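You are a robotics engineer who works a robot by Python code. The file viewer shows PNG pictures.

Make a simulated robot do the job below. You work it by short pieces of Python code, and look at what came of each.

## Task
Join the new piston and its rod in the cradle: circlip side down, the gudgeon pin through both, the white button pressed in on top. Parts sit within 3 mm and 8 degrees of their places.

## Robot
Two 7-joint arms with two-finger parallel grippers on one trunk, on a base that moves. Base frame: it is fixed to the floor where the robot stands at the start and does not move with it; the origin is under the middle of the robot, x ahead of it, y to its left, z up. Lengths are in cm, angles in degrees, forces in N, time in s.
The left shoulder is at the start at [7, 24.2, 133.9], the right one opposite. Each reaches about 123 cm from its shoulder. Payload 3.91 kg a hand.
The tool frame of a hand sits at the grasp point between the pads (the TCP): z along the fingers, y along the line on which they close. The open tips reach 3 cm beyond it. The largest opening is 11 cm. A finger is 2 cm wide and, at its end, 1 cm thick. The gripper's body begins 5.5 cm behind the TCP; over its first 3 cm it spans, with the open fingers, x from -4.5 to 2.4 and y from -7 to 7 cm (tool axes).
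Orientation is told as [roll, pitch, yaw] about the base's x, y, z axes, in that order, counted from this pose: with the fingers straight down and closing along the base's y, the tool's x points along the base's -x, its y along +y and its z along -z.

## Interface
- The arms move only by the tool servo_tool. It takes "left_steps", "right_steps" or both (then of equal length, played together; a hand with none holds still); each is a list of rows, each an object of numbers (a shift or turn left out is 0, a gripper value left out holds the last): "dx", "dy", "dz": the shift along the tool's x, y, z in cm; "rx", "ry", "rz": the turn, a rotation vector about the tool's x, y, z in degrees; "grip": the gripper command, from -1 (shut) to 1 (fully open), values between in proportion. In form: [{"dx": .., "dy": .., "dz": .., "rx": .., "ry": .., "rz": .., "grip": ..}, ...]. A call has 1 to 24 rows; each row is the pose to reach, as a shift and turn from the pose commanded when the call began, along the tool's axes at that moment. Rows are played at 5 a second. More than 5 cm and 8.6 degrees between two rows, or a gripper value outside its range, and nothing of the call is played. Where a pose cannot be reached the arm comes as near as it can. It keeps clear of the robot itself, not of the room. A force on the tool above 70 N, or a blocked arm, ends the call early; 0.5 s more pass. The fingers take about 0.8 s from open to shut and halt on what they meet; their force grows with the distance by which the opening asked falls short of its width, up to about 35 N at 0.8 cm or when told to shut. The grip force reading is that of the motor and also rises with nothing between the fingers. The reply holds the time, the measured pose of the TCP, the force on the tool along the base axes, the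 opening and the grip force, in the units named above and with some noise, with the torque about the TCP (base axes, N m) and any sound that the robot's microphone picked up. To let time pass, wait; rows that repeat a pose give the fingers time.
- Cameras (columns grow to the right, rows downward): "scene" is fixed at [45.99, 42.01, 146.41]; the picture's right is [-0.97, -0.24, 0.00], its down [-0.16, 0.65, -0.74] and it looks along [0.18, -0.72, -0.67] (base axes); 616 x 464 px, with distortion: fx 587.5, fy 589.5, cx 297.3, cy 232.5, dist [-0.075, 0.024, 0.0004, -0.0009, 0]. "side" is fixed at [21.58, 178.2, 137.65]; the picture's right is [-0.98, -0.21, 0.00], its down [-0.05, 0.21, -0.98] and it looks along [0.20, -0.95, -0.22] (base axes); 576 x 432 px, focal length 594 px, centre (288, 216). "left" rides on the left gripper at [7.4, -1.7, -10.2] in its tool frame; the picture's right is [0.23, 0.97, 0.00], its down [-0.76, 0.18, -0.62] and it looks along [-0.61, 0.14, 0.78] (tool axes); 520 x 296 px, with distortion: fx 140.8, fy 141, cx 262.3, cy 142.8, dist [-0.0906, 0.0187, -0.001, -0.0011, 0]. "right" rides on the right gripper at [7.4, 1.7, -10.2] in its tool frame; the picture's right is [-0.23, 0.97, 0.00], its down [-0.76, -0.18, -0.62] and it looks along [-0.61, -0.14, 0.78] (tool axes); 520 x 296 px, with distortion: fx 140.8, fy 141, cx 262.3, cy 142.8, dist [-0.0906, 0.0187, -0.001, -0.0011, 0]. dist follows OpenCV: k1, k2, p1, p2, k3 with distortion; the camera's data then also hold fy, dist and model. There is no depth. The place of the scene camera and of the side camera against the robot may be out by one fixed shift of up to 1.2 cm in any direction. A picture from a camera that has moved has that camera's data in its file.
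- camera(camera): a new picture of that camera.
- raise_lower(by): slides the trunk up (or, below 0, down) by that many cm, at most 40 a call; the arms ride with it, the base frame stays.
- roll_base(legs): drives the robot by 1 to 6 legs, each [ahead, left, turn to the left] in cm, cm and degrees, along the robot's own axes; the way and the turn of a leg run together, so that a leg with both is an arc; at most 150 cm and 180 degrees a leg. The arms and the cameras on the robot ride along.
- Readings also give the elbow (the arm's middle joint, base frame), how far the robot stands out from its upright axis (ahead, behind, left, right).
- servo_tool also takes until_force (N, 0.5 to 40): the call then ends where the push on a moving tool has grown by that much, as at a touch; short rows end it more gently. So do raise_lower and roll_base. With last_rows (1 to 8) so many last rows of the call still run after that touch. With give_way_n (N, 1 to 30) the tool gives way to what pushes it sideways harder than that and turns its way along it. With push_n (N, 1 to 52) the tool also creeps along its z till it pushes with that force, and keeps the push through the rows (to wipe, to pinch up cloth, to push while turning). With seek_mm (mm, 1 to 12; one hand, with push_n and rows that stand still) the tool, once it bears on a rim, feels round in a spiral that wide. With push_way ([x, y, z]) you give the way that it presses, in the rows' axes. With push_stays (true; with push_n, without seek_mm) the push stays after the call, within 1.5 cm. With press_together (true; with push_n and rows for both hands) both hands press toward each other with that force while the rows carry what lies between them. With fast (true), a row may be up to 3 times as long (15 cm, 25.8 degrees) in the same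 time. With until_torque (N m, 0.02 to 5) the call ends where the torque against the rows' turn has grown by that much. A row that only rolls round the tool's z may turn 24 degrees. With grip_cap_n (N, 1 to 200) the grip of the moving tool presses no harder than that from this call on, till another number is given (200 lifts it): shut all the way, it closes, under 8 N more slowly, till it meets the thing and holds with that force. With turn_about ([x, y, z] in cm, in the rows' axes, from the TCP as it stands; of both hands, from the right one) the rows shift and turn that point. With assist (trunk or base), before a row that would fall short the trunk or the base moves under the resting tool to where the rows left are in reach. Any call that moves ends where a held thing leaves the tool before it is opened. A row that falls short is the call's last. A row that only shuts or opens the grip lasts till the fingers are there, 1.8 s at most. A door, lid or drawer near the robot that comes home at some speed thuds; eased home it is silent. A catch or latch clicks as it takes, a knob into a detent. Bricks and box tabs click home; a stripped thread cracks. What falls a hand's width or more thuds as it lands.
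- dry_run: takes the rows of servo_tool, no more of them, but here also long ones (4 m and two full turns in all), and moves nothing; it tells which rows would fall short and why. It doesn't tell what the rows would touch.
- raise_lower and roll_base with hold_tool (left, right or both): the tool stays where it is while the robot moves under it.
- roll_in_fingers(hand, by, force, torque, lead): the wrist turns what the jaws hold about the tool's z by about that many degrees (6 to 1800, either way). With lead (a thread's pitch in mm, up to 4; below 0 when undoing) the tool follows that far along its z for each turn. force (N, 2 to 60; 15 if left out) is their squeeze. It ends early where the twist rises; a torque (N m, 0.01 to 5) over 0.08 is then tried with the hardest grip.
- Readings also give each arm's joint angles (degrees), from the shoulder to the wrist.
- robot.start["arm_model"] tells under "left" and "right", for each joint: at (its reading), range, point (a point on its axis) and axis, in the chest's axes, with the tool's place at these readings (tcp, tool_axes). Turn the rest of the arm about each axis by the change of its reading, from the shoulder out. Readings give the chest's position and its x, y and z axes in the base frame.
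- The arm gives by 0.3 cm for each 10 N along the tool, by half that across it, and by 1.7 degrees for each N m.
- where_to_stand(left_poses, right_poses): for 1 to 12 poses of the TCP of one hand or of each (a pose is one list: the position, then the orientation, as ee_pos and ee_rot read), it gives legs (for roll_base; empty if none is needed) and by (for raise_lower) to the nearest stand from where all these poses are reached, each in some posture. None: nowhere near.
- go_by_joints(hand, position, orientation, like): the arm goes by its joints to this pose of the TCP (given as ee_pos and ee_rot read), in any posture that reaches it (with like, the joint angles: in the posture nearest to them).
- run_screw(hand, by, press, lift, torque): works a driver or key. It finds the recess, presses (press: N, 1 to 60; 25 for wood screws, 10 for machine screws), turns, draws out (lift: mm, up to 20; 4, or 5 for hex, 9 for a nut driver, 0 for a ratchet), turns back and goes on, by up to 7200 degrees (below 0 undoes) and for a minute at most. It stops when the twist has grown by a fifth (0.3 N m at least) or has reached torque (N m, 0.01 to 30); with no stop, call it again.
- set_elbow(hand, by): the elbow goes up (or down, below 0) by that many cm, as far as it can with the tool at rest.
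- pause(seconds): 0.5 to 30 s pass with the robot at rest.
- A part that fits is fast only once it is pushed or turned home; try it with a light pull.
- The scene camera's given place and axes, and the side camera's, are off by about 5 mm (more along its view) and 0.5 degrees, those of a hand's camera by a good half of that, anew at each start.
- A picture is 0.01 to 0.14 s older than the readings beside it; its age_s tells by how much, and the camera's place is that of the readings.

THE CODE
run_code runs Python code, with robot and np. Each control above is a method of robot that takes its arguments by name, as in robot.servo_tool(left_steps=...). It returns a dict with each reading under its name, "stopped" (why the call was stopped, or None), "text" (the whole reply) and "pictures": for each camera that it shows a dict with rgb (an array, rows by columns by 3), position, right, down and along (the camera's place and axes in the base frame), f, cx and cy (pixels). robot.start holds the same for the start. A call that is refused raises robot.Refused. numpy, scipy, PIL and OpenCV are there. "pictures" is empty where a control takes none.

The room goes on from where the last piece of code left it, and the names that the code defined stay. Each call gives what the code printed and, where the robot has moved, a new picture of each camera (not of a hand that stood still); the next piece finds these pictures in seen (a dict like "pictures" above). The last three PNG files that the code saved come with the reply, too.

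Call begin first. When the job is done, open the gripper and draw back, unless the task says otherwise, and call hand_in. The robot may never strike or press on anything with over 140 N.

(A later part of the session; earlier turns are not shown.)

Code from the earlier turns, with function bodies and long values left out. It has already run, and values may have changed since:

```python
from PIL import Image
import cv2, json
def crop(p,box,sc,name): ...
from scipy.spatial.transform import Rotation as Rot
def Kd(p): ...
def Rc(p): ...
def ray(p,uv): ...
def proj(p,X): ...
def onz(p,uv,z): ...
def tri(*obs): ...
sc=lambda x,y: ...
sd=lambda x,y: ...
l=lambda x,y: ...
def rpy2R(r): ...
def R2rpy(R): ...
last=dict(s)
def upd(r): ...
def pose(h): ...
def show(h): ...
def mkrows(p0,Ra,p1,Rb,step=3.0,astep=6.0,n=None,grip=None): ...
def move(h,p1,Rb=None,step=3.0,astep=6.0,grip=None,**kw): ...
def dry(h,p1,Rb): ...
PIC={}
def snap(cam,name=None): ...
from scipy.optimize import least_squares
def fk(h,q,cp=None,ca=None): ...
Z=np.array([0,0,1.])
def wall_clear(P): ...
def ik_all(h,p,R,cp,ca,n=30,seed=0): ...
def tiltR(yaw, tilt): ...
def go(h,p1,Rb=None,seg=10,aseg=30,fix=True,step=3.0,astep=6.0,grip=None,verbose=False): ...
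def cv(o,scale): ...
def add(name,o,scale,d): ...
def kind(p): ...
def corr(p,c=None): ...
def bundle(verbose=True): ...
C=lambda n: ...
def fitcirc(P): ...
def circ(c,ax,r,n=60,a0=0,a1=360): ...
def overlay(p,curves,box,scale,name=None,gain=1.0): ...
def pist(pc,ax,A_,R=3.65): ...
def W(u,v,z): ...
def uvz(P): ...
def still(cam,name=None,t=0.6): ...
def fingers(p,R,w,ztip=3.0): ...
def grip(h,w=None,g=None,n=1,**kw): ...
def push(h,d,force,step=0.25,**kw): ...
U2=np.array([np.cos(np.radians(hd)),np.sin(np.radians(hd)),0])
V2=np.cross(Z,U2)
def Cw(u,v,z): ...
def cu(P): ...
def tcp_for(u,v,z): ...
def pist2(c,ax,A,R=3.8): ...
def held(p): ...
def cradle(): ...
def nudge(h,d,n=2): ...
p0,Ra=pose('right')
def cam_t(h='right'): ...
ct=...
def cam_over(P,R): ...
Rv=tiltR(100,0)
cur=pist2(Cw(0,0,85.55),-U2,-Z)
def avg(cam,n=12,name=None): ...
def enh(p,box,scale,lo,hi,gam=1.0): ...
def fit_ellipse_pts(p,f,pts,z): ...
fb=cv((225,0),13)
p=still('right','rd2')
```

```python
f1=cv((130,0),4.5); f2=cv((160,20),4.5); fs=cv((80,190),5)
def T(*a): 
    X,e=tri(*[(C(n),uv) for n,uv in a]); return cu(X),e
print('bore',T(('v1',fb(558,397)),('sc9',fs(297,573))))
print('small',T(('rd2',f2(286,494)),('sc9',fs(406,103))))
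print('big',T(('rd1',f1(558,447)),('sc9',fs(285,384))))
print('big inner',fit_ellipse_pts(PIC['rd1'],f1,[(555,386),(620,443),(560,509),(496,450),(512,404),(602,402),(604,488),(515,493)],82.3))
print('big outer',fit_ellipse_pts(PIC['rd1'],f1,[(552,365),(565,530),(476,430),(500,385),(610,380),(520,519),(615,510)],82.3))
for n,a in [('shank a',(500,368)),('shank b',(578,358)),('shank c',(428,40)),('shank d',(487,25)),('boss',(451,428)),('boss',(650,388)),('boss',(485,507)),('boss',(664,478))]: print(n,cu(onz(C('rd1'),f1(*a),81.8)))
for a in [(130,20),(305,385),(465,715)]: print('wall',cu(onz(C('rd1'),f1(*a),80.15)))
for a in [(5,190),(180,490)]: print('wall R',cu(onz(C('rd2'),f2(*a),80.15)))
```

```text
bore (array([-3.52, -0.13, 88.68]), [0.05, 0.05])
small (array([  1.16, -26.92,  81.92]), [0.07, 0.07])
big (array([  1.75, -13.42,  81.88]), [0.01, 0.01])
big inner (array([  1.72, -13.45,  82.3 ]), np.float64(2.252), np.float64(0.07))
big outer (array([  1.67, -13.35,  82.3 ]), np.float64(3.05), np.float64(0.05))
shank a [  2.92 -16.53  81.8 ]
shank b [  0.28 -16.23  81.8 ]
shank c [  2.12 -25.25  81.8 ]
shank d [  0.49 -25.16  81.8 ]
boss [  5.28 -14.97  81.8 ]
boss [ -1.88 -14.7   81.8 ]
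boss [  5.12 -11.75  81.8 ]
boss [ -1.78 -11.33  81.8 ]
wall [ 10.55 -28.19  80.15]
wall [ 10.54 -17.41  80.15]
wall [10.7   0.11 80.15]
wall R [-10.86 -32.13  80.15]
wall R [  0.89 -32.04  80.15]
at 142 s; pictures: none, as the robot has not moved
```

```python
big=Cw(1.72,-13.42,0); small=Cw(1.16,-26.92,0); rd=(small-big)/np.linalg.norm(small-big); yaw_r=np.degrees(np.arctan2(rd[1],rd[0]))+180; print(yaw_r)
Rr=tiltR(yaw_r,0); gpos=big+rd*5.9
grip('right',w=5.0)
go('right',Cw(-4,-18,95),Rr); go('right',gpos+Z*91,Rr); show('right')
p=still('right','rd3')
go('right',gpos+Z*86,Rr)
p=still('right','rd4'); show('right')
def rodm(b,s_,zt): 
    return [circ(b+Z*zt,Z,2.25),circ(b+Z*zt,Z,3.05),circ(s_+Z*zt,Z,1.0),circ(s_+Z*zt,Z,1.4)]
overlay(PIC['rd3'],rodm(big,small,82),(170,0,370,150),5,'a.png',1.2);overlay(PIC['rd4'],rodm(big,small,82),(170,0,370,170),5,'b.png',1.2)
```

```text
97.62464799183093
right pos [ 86.4 -19.3  91. ] rot [-0.3  0.1 97.6] F [0.6 0.1 0.2] M [0.01 0.   0.  ] w 4.99 gf 0.0 
   elbow [ 35.98 -20.49 118.07] q [ 37.   60.2 -41.9  74.5  67.3 -82.4 -92.1] stopped None
right pos [ 86.51 -19.44  85.99] rot [-0.1  0.  97.6] F [-0.2  0.3 -0.8] M [ 0.02 -0.06  0.01] w 4.99 gf 0.0 
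   elbow [ 36.85 -19.06 115.93] q [ 36.3  57.9 -43.6  70.3  66.5 -78.9 -93.8] stopped None
at 153 s; pictures: scene, right, side, a.png, b.png
```

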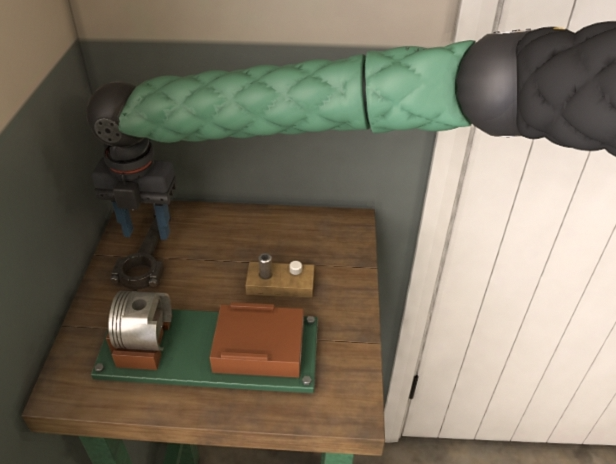

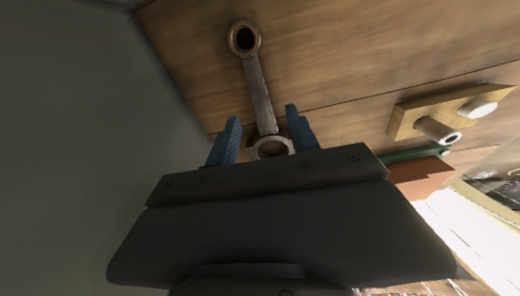

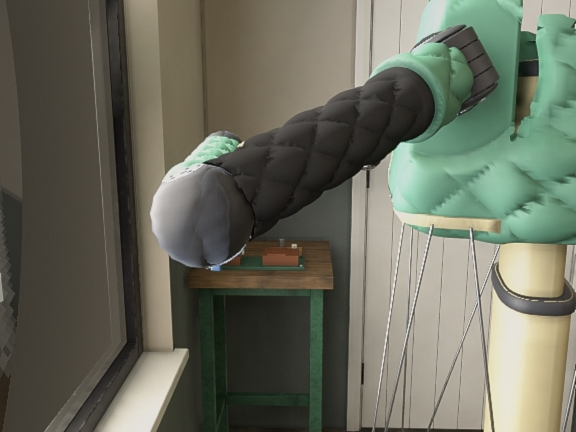

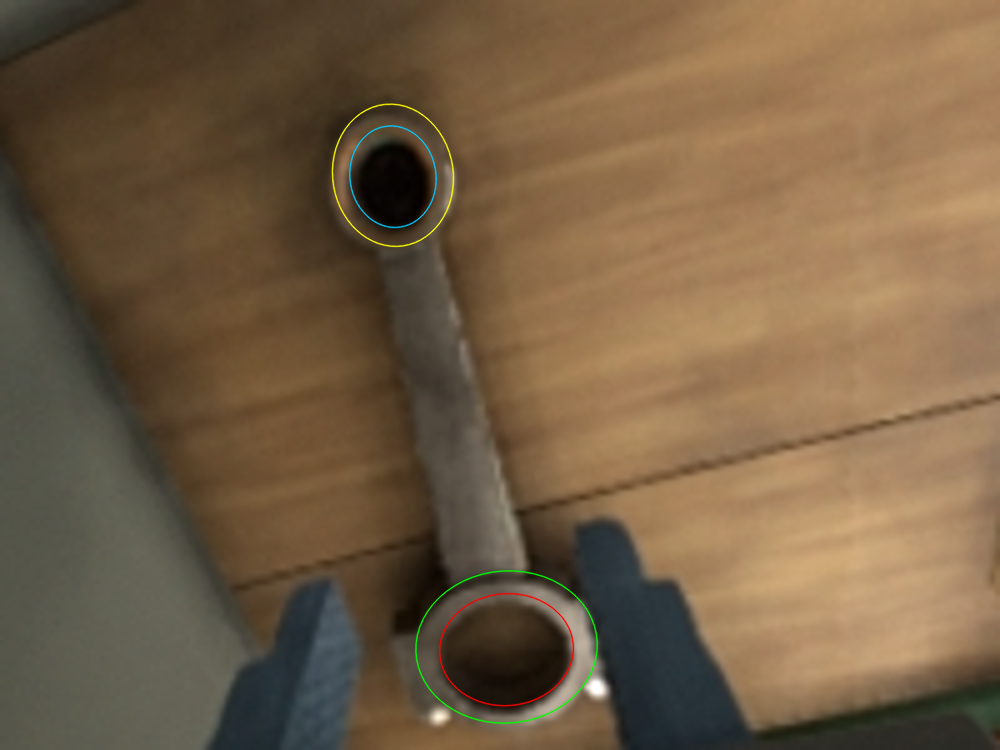

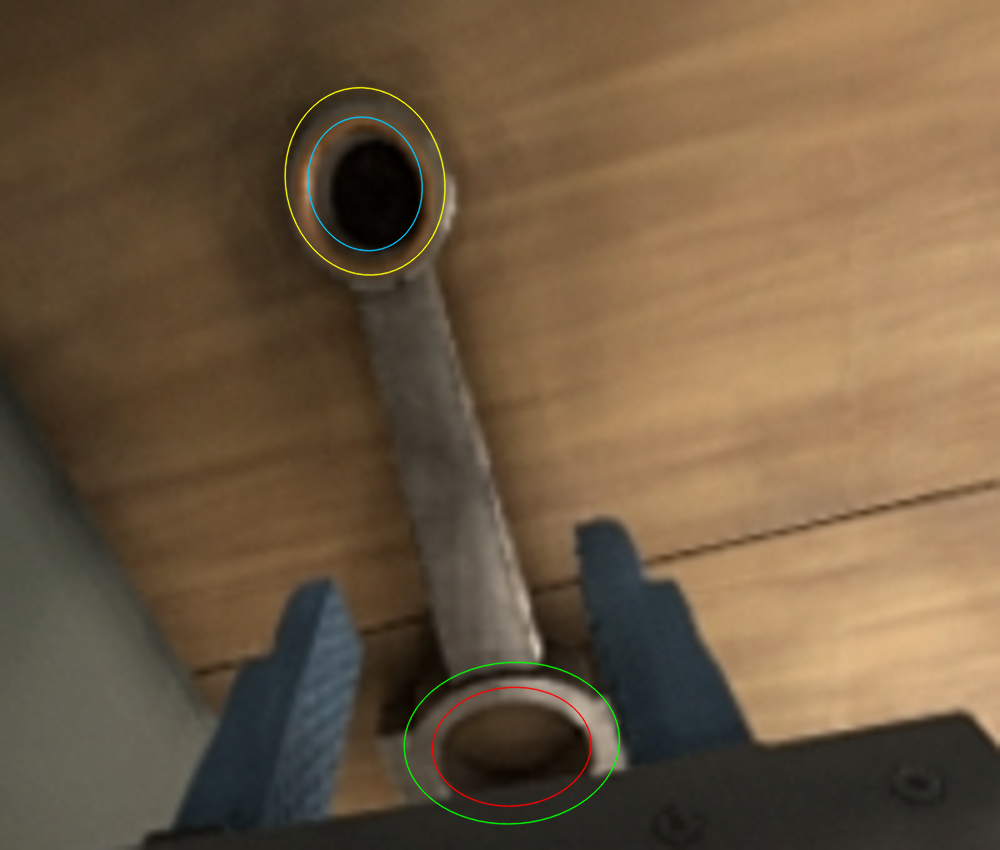

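```python
go('right',gpos+Z*84,Rr)
r=push('right',-Z*1.6,3,step=0.1); show('right'); zt_=pose('right')[0][2]
move('right',gpos+Z*(zt_+0.25),Rr); upd(robot.pause(seconds=0.5)); show('right')
grip('right',w=3.2); r=grip('right',g=-1,n=3); show('right')
p=avg('right',4,'rd5'); upd(robot.pause(seconds=0.5)); show('right'); rp0,rR0=pose('right')
go('right',rp0+Z*3,Rr,step=0.7)
p=still('right','rd6'); show('right')
a=enh(PIC['rd5'],(210,0,320,170),5,0,200); b=enh(PIC['rd6'],(210,0,320,170),5,0,200)
Image.fromarray(np.hstack([a,b])).save('a.png')
```

```text
right pos [ 86.57 -19.24  82.87] rot [-0.1 -0.2 97.6] F [ 0.  -0.5  1. ] M [-0.01  0.03  0.  ] w 4.99 gf 0.0 
   elbow [ 37.34 -18.16 115.12] q [ 35.6  56.1 -43.9  67.7  65.8 -76.9 -94.8] stopped stopped in row 11 (right hand): the force on the tool changed by as much as was asked; the commanded pose now lies on the row's line, as far along as the tool got
right pos [ 86.37 -19.29  83.23] rot [-0.2  0.2 97.7] F [ 0.5 -0.2  0.8] M [ 0.01 -0.03 -0.01] w 4.99 gf 0.0 
   elbow [ 36.86 -18.3  115.21] q [ 35.6  56.4 -43.9  68.3  65.5 -77.  -94.4] stopped None
right pos [ 86.36 -19.31  83.21] rot [-0.2  0.1 97.7] F [-1.1  0.2 -0.1] M [ 0.06 -0.04  0.05] w 2.06 gf 34.9 
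   elbow [ 36.86 -18.3  115.21] q [ 35.5  56.4 -43.9  68.3  65.7 -77.1 -94.5] stopped None
right pos [ 86.36 -19.31  83.21] rot [-0.2  0.1 97.7] F [0.3 0.2 1.1] M [-0.05 -0.05  0.06] w 2.06 gf 35.3 
   elbow [ 36.86 -18.3  115.21] q [ 35.6  56.4 -43.9  68.3  65.7 -77.1 -94.5] stopped None
right pos [ 86.23 -19.33  86.02] rot [ 0.1 -0.1 97.7] F [-0.3 -0.1 -4.2] M [-0.12 -0.01  0.03] w 2.06 gf 35.0 
   elbow [ 36.35 -19.31 116.39] q [ 36.1  57.9 -43.2  70.5  66.5 -79.2 -93.8] stopped None
at 164 s; pictures: scene, right, side, a.png
```

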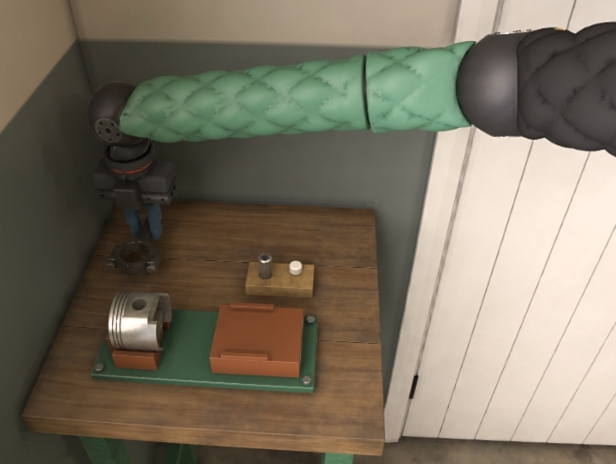

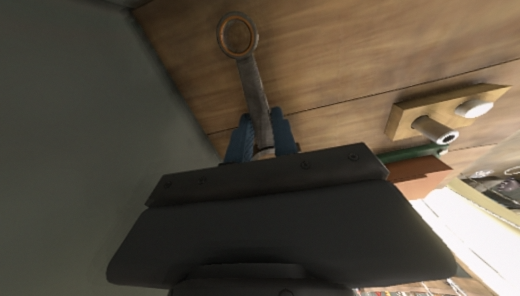

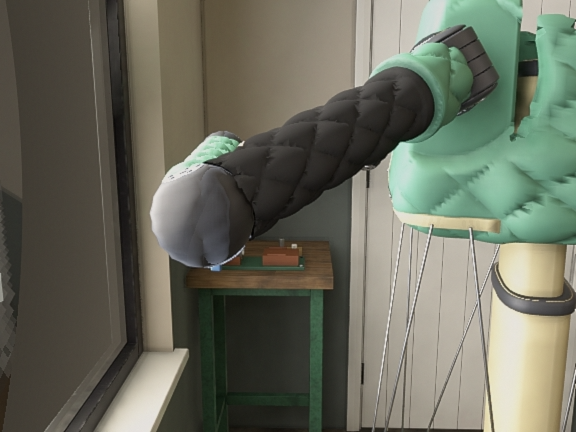

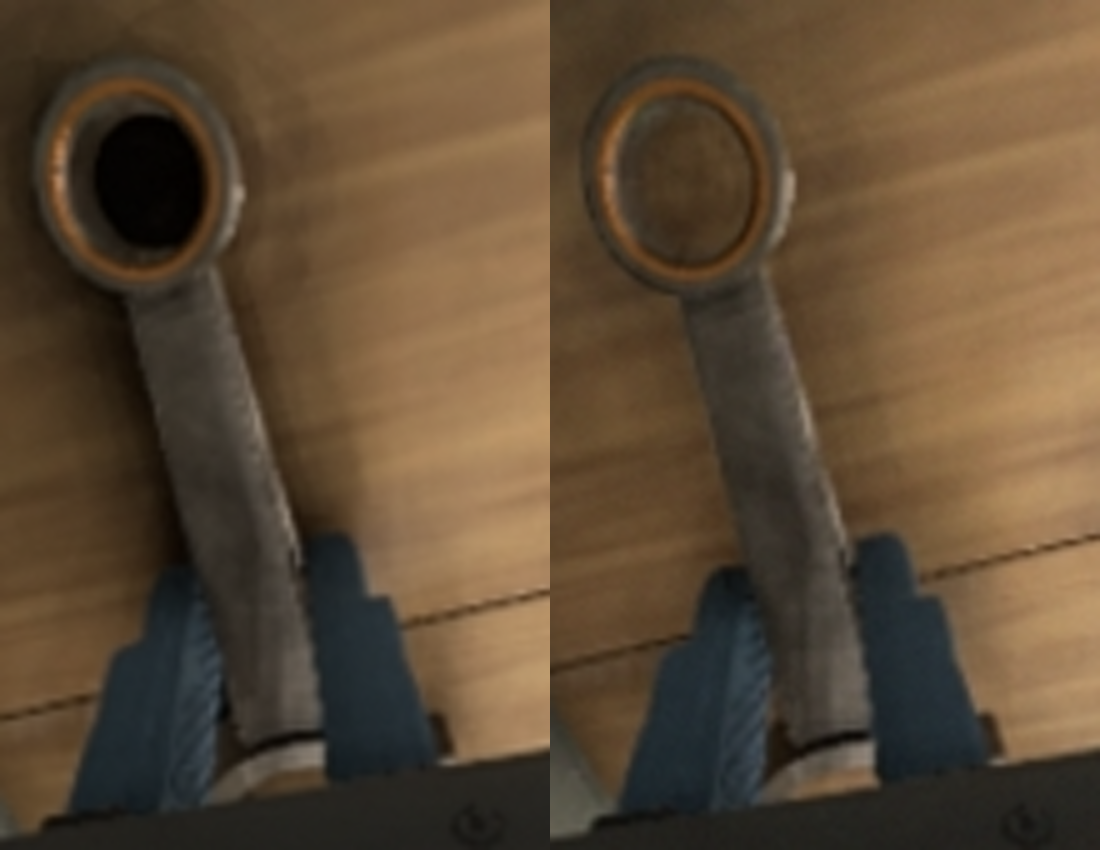

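```python
def toolcam(p):
    # camera in tool frame (nominal mount + calibration)
    q=dict(p); q['position']=np.array([7.4,1.7,-10.2]); 
    q['right'],q['down'],q['along']=MOUNT
    return corr(q)
MOUNT=np.mean([Rc(PIC[n])@PIC[n]['R'] for n in PIC if 'tcp' in PIC[n]],0); MOUNT=Rot.from_matrix(MOUNT).as_matrix(); print(MOUNT, np.std([Rc(PIC[n])@PIC[n]['R'] for n in PIC if 'tcp' in PIC[n]],0).max())
print(np.array([PIC[n]['R'].T@(PIC[n]['position']-PIC[n]['tcp']) for n in PIC if 'tcp' in PIC[n]]).mean(0),np.array([PIC[n]['R'].T@(PIC[n]['position']-PIC[n]['tcp']) for n in PIC if 'tcp' in PIC[n]]).std(0))
from scipy.ndimage import map_coordinates
def rectify(q,img,c,half,res,ex=np.array([1.,0,0]),ey=np.array([0,1.,0])):
    t=np.arange(-half,half+1e-6,res); A,B=np.meshgrid(t,t)
    P=np.array(c)+A.reshape(-1,1)*ex+B.reshape(-1,1)*ey
    uv=proj(q,P).astype(np.float32).reshape(len(t),len(t),2)
    return cv2.remap(img.astype(np.float32),uv[...,0],uv[...,1],cv2.INTER_CUBIC),t
def ringfit(q,img,c,r0,feat,ex=np.array([1.,0,0]),ey=np.array([0,1.,0]),dr=0.18,mode='peak',angs=None):
    c=np.array(c,float); F=feat(img.astype(float))
    if angs is None: angs=np.radians(np.arange(0,360,6))
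    for it in range(4):
        rs=np.linspace(r0-dr,r0+dr,41); pts=[]
        for a in angs:
            d=np.cos(a)*ex+np.sin(a)*ey; uv=proj(q,c+np.outer(rs,d))
            if uv.min()<1: continue
            v=map_coordinates(F,[uv[:,1],uv[:,0]],order=3,mode='nearest')
            if mode=='rise': v=np.gradient(v)
            if mode=='fall': v=-np.gradient(v)
            k=v.argmax()
            if 0<k<40: pts.append([rs[k]*np.cos(a),rs[k]*np.sin(a)])
        pts=np.array(pts)
        r=least_squares(lambda x:np.linalg.norm(pts-x[:2],axis=1)-x[2],[0,0,r0],loss='soft_l1',f_scale=.02)
        c=c+r.x[0]*ex+r.x[1]*ey; r0=r.x[2]
    return c,r0,len(pts),np.std(r.fun)
bronze=lambda im:im[...,0]-im[...,2]
for n in['rd5','rd6']:
    q=toolcam(PIC[n]); print(ringfit(q,PIC[n]['rgb'],onz(q,(236.5,35.2),1.2),1.1,bronze))
se_t=ringfit(q,PIC['rd6']['rgb'],onz(q,(236.5,35.2),1.2),1.1,bronze)[0]
f1=cv((130,0),4.5)
for a in [(400,145),(425,140),(745,55),(770,50)]: print(cu(onz(C('c1'),f1(*a),85.0)))
go('right',rp0+Z*12,Rr); go('right',Cw(-6,-14,96),tiltR(140,0)); 
Rp=tiltR(190,0); go('right',Cw(-14.8,0,95),Rp); show('right')
p=avg('right',4,'rd7'); q=toolcam(p); print(ringfit(q,p['rgb'],se_t,1.1,bronze))
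```

```text
[[-0.23  0.97 -0.  ]
 [-0.76 -0.18 -0.62]
 [-0.61 -0.14  0.78]] 0.0013470045810603738
[  7.33   1.71 -10.27] [0.09 0.07 0.07]
(array([ 7.68, -0.06,  1.2 ]), np.float64(1.127698024951523), 60, np.float64(0.00792755768749801))
(array([ 7.68, -0.07,  1.2 ]), np.float64(1.1247736910939619), 60, np.float64(0.008290968804298016))
[-14.66  -4.49  85.  ]
[-14.61  -3.86  85.  ]
[-14.67   3.89  85.  ]
[-14.66   4.46  85.  ]
right pos [67.05 -3.06 94.86] rot [   0.2   -0.3 -169.9] F [ 0.3  1.  -4.7] M [-0.02 -0.13  0.01] w 2.06 gf 35.4 
   elbow [ 24.67 -27.09 128.31] q [  25.7   77.6  -47.5  114.    70.2  -75.9 -155.7] stopped None
(array([ 7.68, -0.08,  1.2 ]), np.float64(1.1343850496792118), 60, np.float64(0.004634116546297618))
at 171 s; pictures: scene, right, side
```

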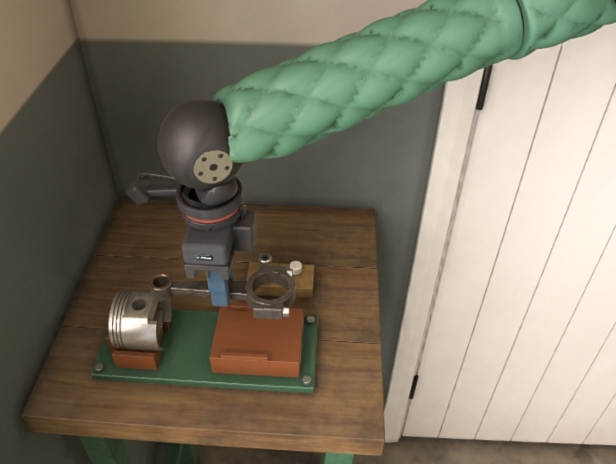

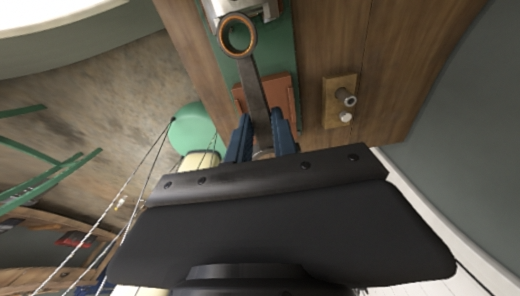

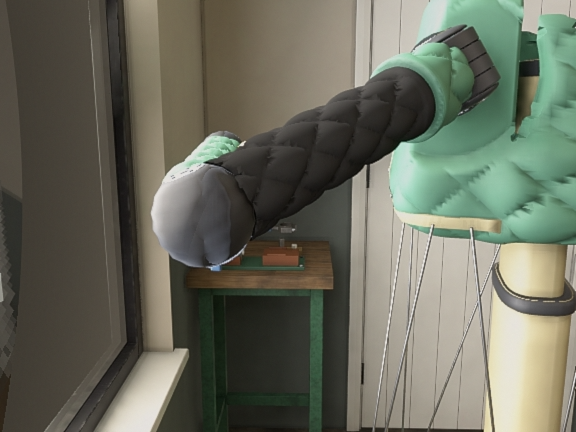

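```python
Rp=tiltR(189.2,0)
go('right',Cw(-15.1,-0.05,91),Rp)
r=push('right',Cw(-15.1,-0.05,88.8)-pose('right')[0],3,step=0.3); show('right')
upd(robot.pause(seconds=.5)); p=avg('right',4,'rd8'); print(cu(pose('right')[0]))
PIC['sc10']=avg('scene',4)
def rodheld(p):
    t,R=p['tcp'],p['R']; s_=t+R@se_t; b=t+R@(se_t*[-5.82/7.68,-5.82/7.68,1]); n=R[:,2]
    return [circ(b,n,2.25),circ(b,n,3.05),circ(s_,n,1.13),circ(s_+n*2.1,n,1.4)]
bore=Cw(-3.53,-0.1,88.72)
overlay(p,[circ(bore,Z,.98),circ(Cw(0,0,85.55)-U2*6.45,U2,3.8)]+cradle(),(170,0,370,170),5,'a.png',1.2);overlay(PIC['sc10'],rodheld(p)+[circ(bore,Z,.98)],(100,270,320,385),5.5,'b.png',1.4)
```

```text
right pos [66.82 -3.28 88.76] rot [  -0.2    0.2 -171. ] F [ 0.6 -0.3 -4.4] M [ 0.   -0.09  0.02] w 2.06 gf 34.8 
   elbow [ 24.83 -26.18 125.43] q [  23.9   75.2  -50.5  110.2   67.1  -70.9 -155.3] stopped None
[-15.08  -0.14  88.79]
at 176 s; pictures: scene, right, side, a.png, b.png
```

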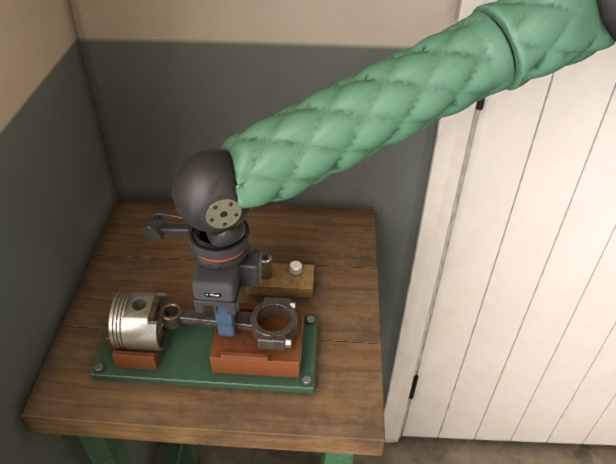

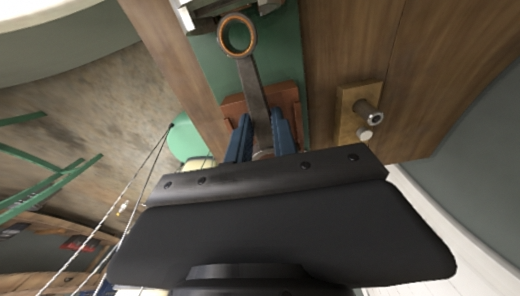

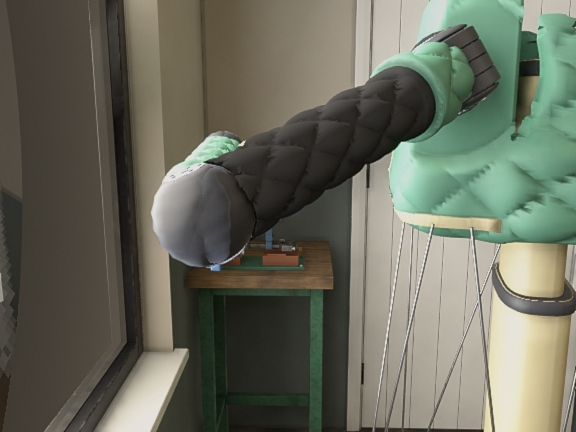

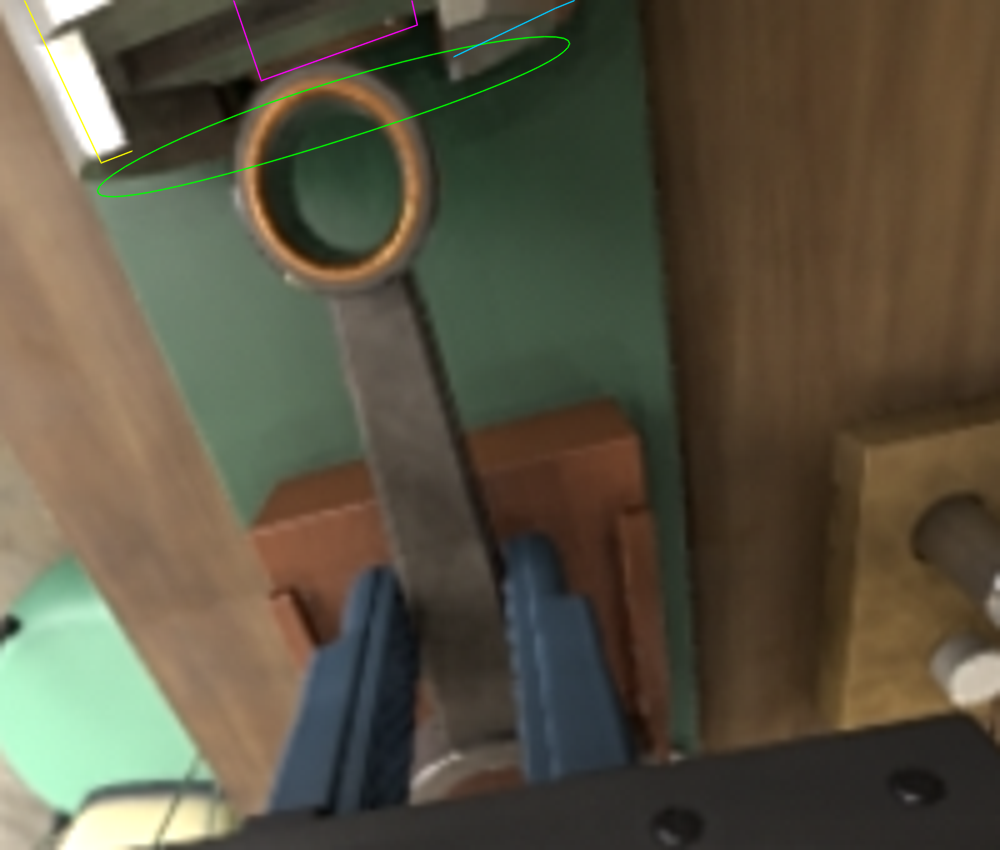

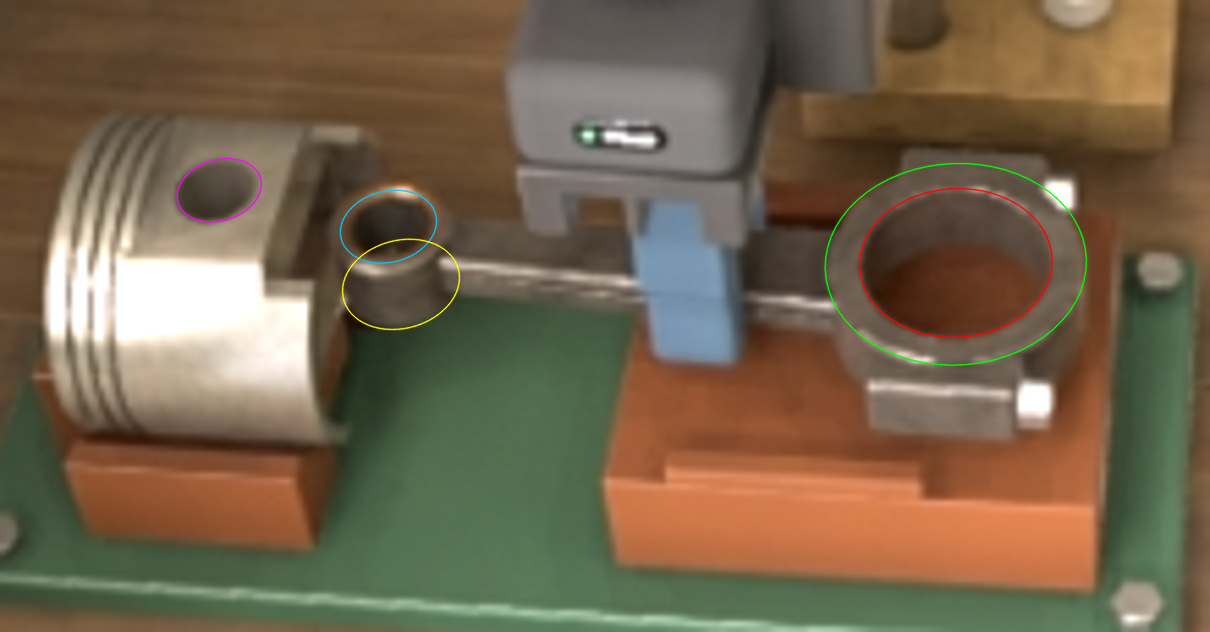

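```python
def st(h='right',t=0.5):
    upd(robot.pause(seconds=t)); print('cu',cu(pose(h)[0]),'rot',np.array(last[h+'_ee_rot']),'F(u,v,z)',np.array([np.dot(last[h+'_ft_force'],a) for a in(U2,V2,Z)]),'M',np.array([np.dot(last[h+'_moment'],a) for a in(U2,V2,Z)]),'w',last[h+'_gripper_width'])
st()
r=push('right',-Z*0.8+V2*0.08,2,step=0.1); print(r['stopped']); st()
r=push('right',-Z*0.6,2,step=0.03); print(r['stopped']); print(cu(pose('right')[0])); st()
p=avg('right',4,'rd9'); q=toolcam(p); print(ringfit(q,p['rgb'],se_t,1.1,bronze))
```

```text
cu [-15.08  -0.14  88.79] rot [  -0.2    0.2 -171. ] F(u,v,z) [-0.28  0.15 -4.8 ] M [ 0.02 -0.1  -0.01] w 2.06
None
cu [-15.02  -0.02  88.05] rot [  -0.2    0.2 -170.9] F(u,v,z) [-0.13 -1.91 -4.8 ] M [-0.04 -0.1   0.03] w 2.06
stopped in row 10 (right hand): the force on the tool changed by as much as was asked; the commanded pose now lies on the row's line, as far along as the tool got
[-15.14   0.04  87.81]
cu [-15.14   0.04  87.81] rot [  -0.2    0.1 -171. ] F(u,v,z) [-0.05  0.31 -3.1 ] M [-0.02 -0.06  0.  ] w 2.06
(array([ 7.68, -0.09,  1.2 ]), np.float64(1.1331944756955266), 60, np.float64(0.004626328773944256))
at 182 s; pictures: scene, right, side
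```

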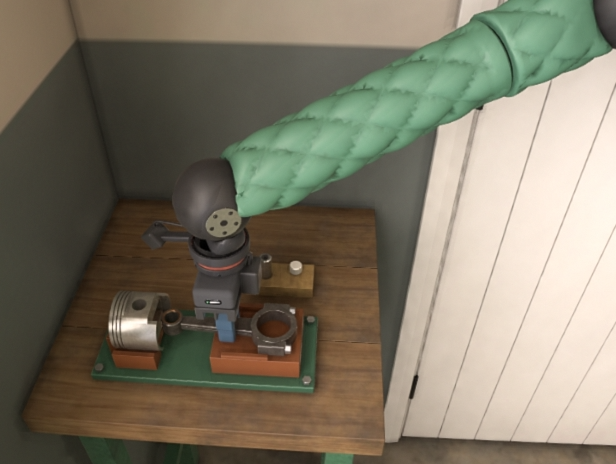

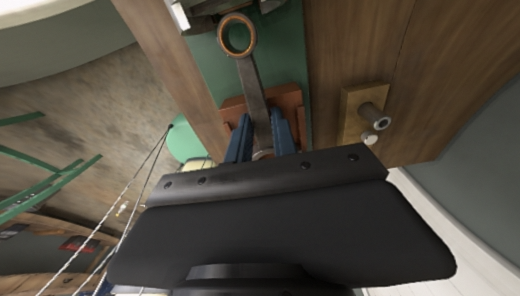

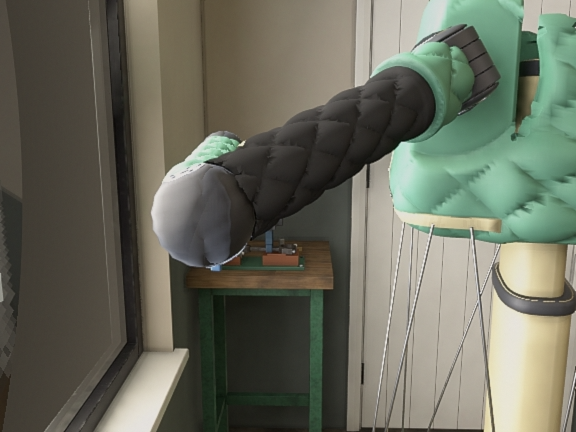

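```python
nudge('right',Z*0.05-V2*0.05); st()
r=push('right',U2*2.0,3,step=0.1); print(r['stopped']); st()
p=avg('right',4,'rd10'); PIC['sc11']=avg('scene',4)
overlay(p,[circ(bore,Z,.98)],(170,0,370,170),5,'a.png',1.2);overlay(PIC['sc11'],rodheld(p)+[circ(bore,Z,.98)],(100,270,320,385),5.5,'b.png',1.4)
```

```text
cu [-14.93  -0.03  87.89] rot [  -0.2    0.2 -171. ] F(u,v,z) [-0.31  0.56 -4.1 ] M [ 0.02 -0.12 -0.03] w 2.06
None
cu [-13.13  -0.07  87.87] rot [  -0.2    0.2 -171. ] F(u,v,z) [ 0.37  0.95 -4.5 ] M [-0.02 -0.12  0.04] w 2.06
at 188 s; pictures: scene, right, side, a.png, b.png
```

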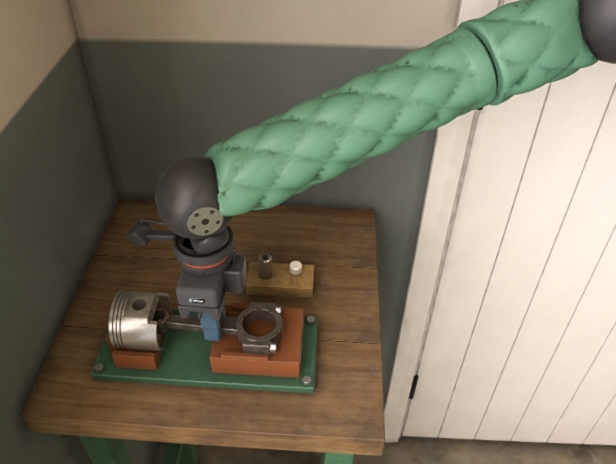

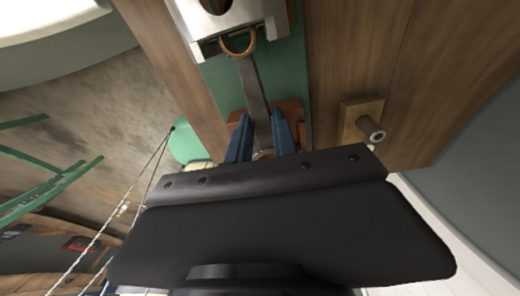

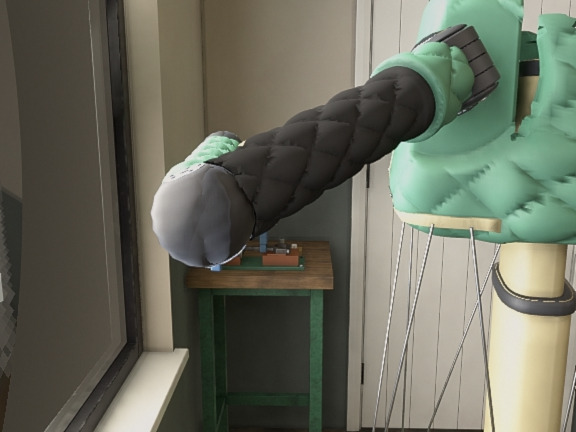

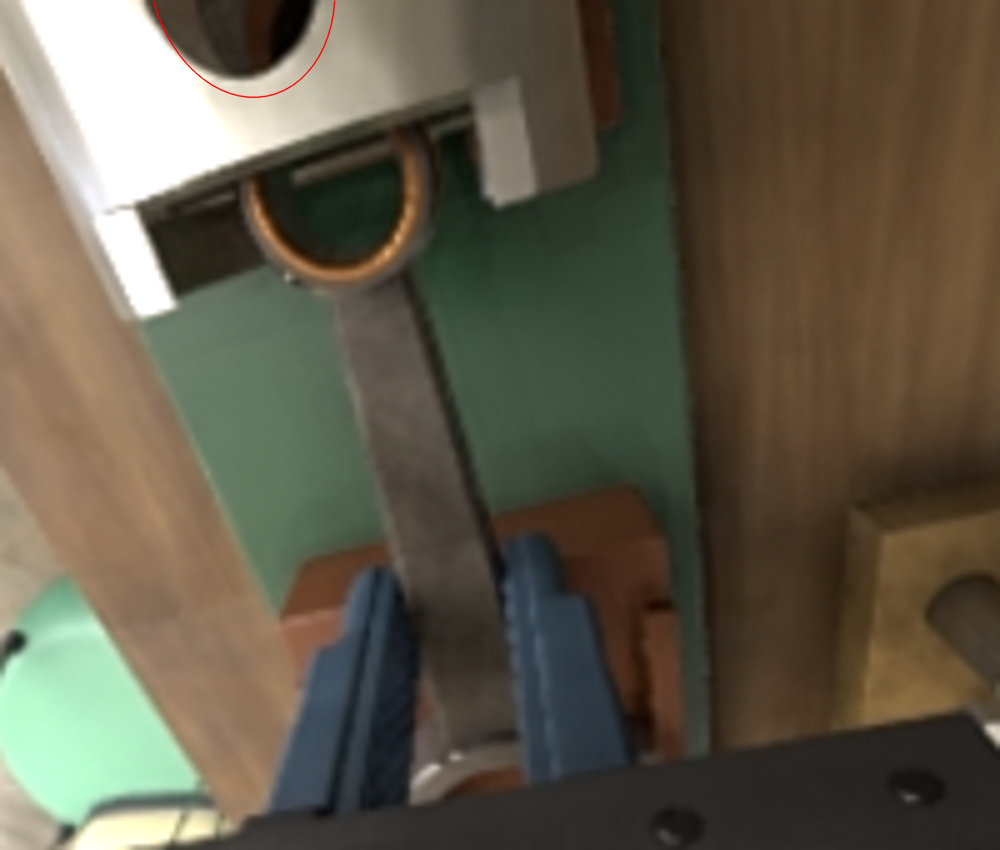

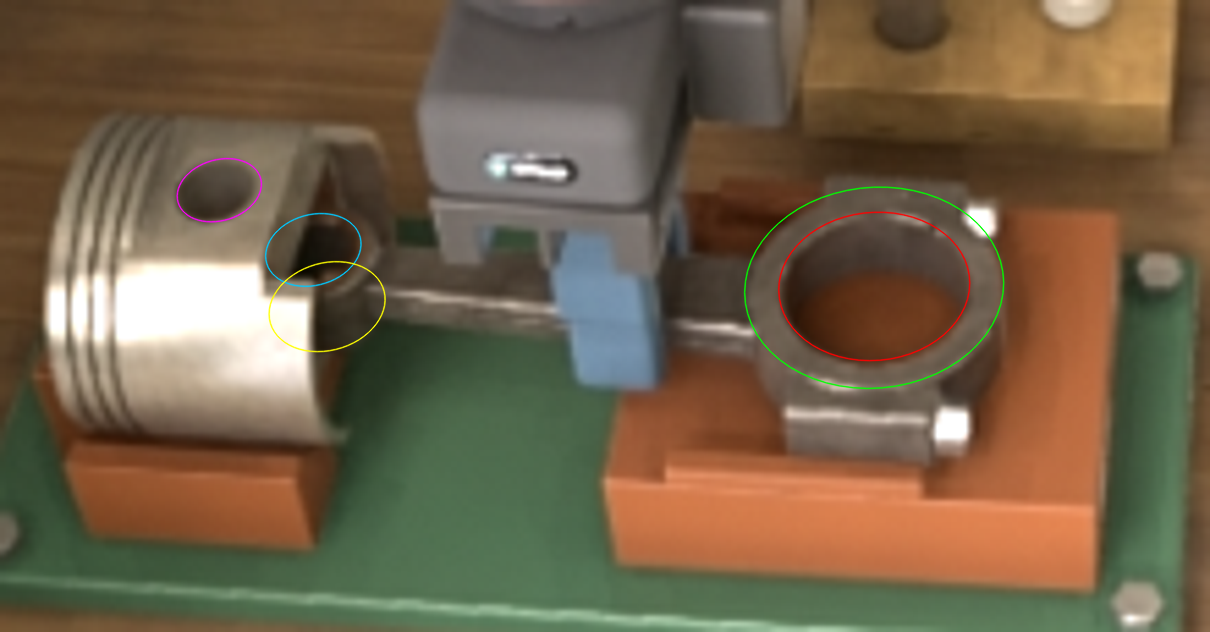

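```python
r=push('right',U2*1.8,3,step=0.1); print(r['stopped']); st()
p=avg('right',8,'rd11'); q=toolcam(p)
lum=lambda im:im.mean(2)
zt_b=pose('right')[0][2]-88.72
b0=p['R'].T@(bore-p['tcp']); print(b0,zt_b)
bt=ringfit(q,p['rgb'],[b0[0],b0[1],zt_b],0.98,lum,mode='rise',dr=0.3); print(bt, se_t)
def overlay_t(p,curves,box,scale,lo=0,hi=255,gam=1):
    im=enh(p,box,scale,lo,hi,gam).copy(); q=toolcam(p)
    cols=[(255,0,0),(0,255,0),(0,200,255),(255,255,0),(255,0,255)]
    for i,c in enumerate(curves):
        uv=(proj(q,c)-box[:2]+.5)*scale-.5
        cv2.polylines(im,[np.round(uv*16).astype(np.int32)],False,cols[i%5],1,cv2.LINE_AA,4)
    return im
box=(200,0,270,70)
Image.fromarray(np.hstack([enh(p,box,9,0,160,.6),overlay_t(p,[circ(bt[0],Z,bt[1]),circ(se_t,Z,1.13),circ(se_t,Z,.98)],box,9,0,160,.6)])).save('a.png')
```

```text
None
cu [-11.33  -0.15  87.88] rot [  -0.2    0.2 -171. ] F(u,v,z) [-0.5  0.6 -4.2] M [-0.01 -0.1   0.01] w 2.06
[ 7.8  -0.19 -0.81] -0.8400000000000034
(array([ 7.84, -0.24, -0.84]), np.float64(0.9626267359478363), 60, np.float64(0.007741893970609612)) [ 7.68 -0.07  1.2 ]
at 192 s; pictures: scene, right, side, a.png
```

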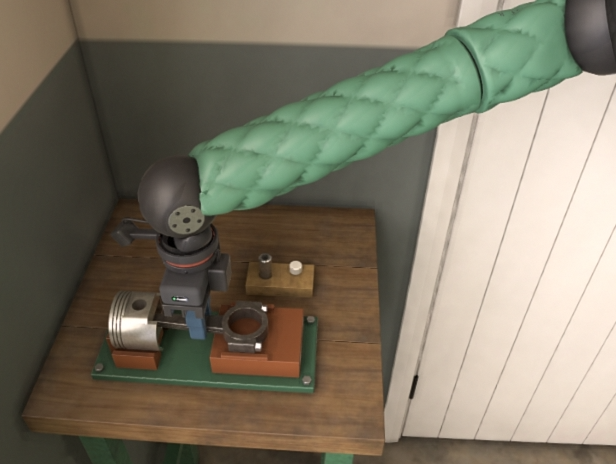

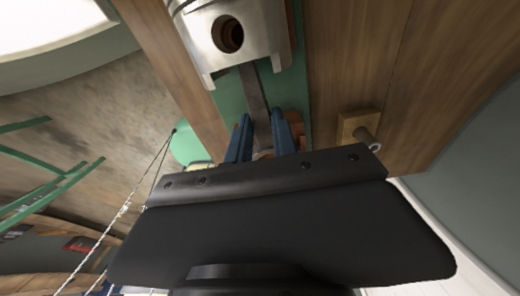

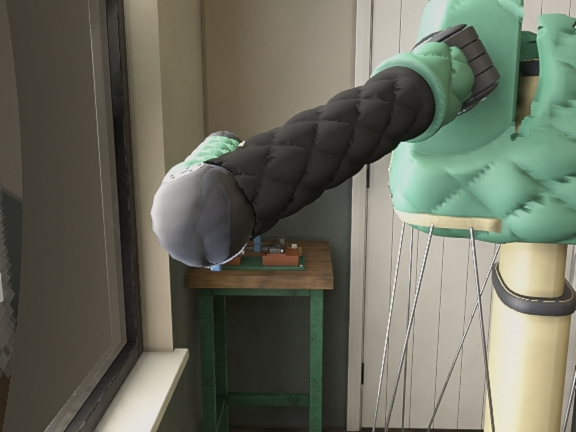

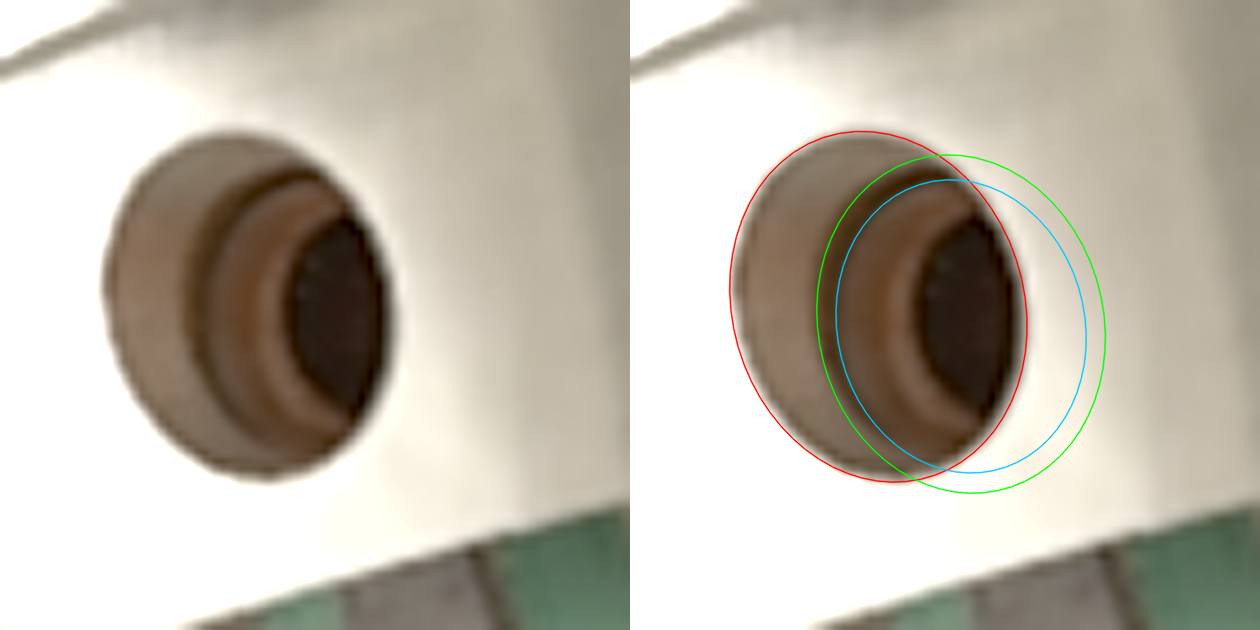

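```python
def meas_bore(name):
    p=avg('right',6,name); q=toolcam(p); z_=pose('right')[0][2]-88.72
    b=ringfit(q,p['rgb'],[bt[0][0],bt[0][1],z_],0.96,lum,mode='rise',dr=0.3); print('bore in tool',b[0].round(3).tolist(),round(b[1],3),'err',(b[0]-se_t)[:2].round(3).tolist()); return b
nudge('right',U2*0.15+V2*0.15-Z*0.04,n=3); st(); b=meas_bore('rd12')
r=push('right',-Z*0.3,2.5,step=0.03); print(r['stopped']); st(); b=meas_bore('rd13'); p=PIC['rd13']
Image.fromarray(np.hstack([enh(p,box,9,0,160,.6),overlay_t(p,[circ(b[0],Z,b[1]),circ([*b[0][:2],1.2],Z,b[1]),circ(se_t,Z,.98)],box,9,0,160,.6)])).save('a.png')
```

```text
cu [-11.23   0.06  87.89] rot [  -0.1    0.1 -170.7] F(u,v,z) [ 0.19 -2.37 -5.4 ] M [-0.1  -0.02  0.17] w 2.05
bore in tool [7.708, -0.047, -0.83] 0.964 err [0.028, 0.02]
stopped in row 4 (right hand): the force on the tool changed by as much as was asked; the commanded pose now lies on the row's line, as far along as the tool got
cu [-11.3   -0.03  87.86] rot [  -0.2    0.1 -170.8] F(u,v,z) [ 0.32 -0.46 -2.5 ] M [-0.09 -0.07  0.09] w 2.05
bore in tool [7.709, -0.058, -0.86] 0.972 err [0.029, 0.009]
at 195 s; pictures: scene, side, a.png
```

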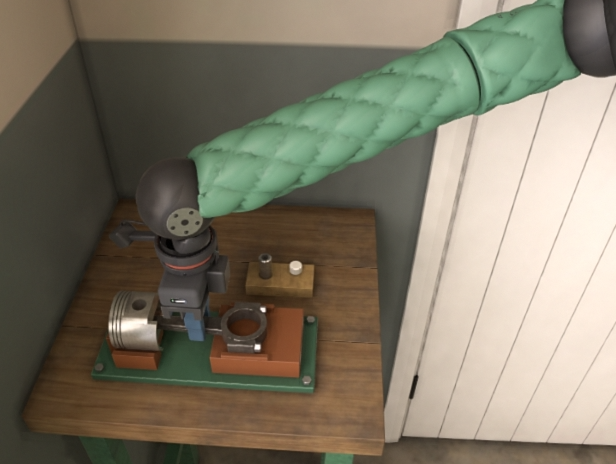

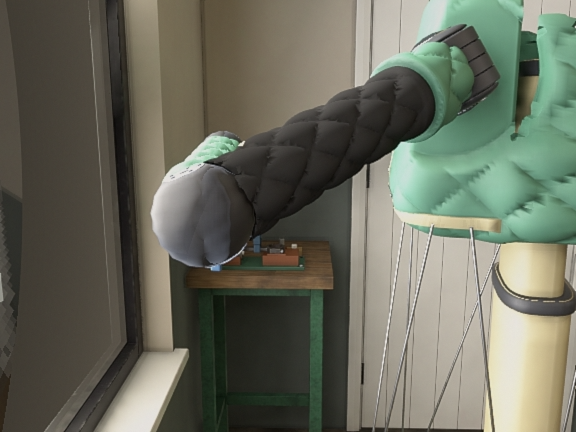

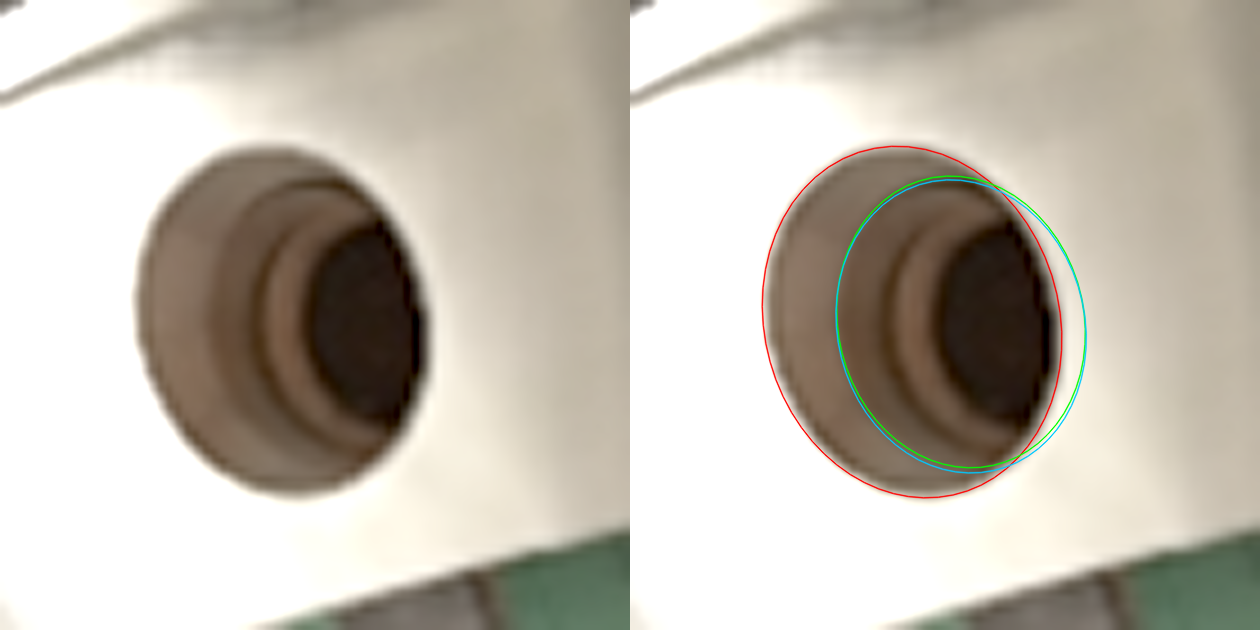

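```python
nudge('right',U2*0.03-Z*0.03); st()
robot.servo_tool(right_steps=[{'grip':w/5.5-1} for w in (1.7,2.0,2.3,2.7,3.3,4.5)]); st()
b=meas_bore('rd14')
p0,Ra=pose('right'); nudge('right',Z*2.2,n=5)
# shift so that the camera stands over the bore (fingertips now above the rod and guides)
st(); go('right',cam_over(bore*[1,1,0]+Z*101.2,Rp),Rp); st()
p=avg('right',10,'rd15')
box2=(235,5,295,65)
Image.fromarray(np.hstack([enh(PIC['rd14'],box,9,0,160,.6)[:600],enh(p,box2,10,0,160,.6)])).save('a.png')
```

```text
cu [-11.06   0.02  87.84] rot [  -0.2    0.1 -171. ] F(u,v,z) [-0.5  -0.52 -3.5 ] M [-0.01 -0.07 -0.01] w 2.05
cu [-11.14   0.08  87.77] rot [   0.1    0.1 -170.9] F(u,v,z) [-0.49  0.7  -0.2 ] M [0.04 0.02 0.  ] w 4.54
bore in tool [7.696, 0.021, -0.95] 0.964 err [0.016, 0.088]
cu [-11.11  -0.03  89.99] rot [   0.1    0.1 -170.9] F(u,v,z) [0.65 0.8  0.6 ] M [-0.01  0.01 -0.02] w 4.54
cu [-10.75   1.76  90.09] rot [  -0.5    0.  -170.4] F(u,v,z) [-0.28  0.15  0.1 ] M [0.   0.01 0.01] w 4.54
at 203 s; pictures: scene, right, side, a.png
```

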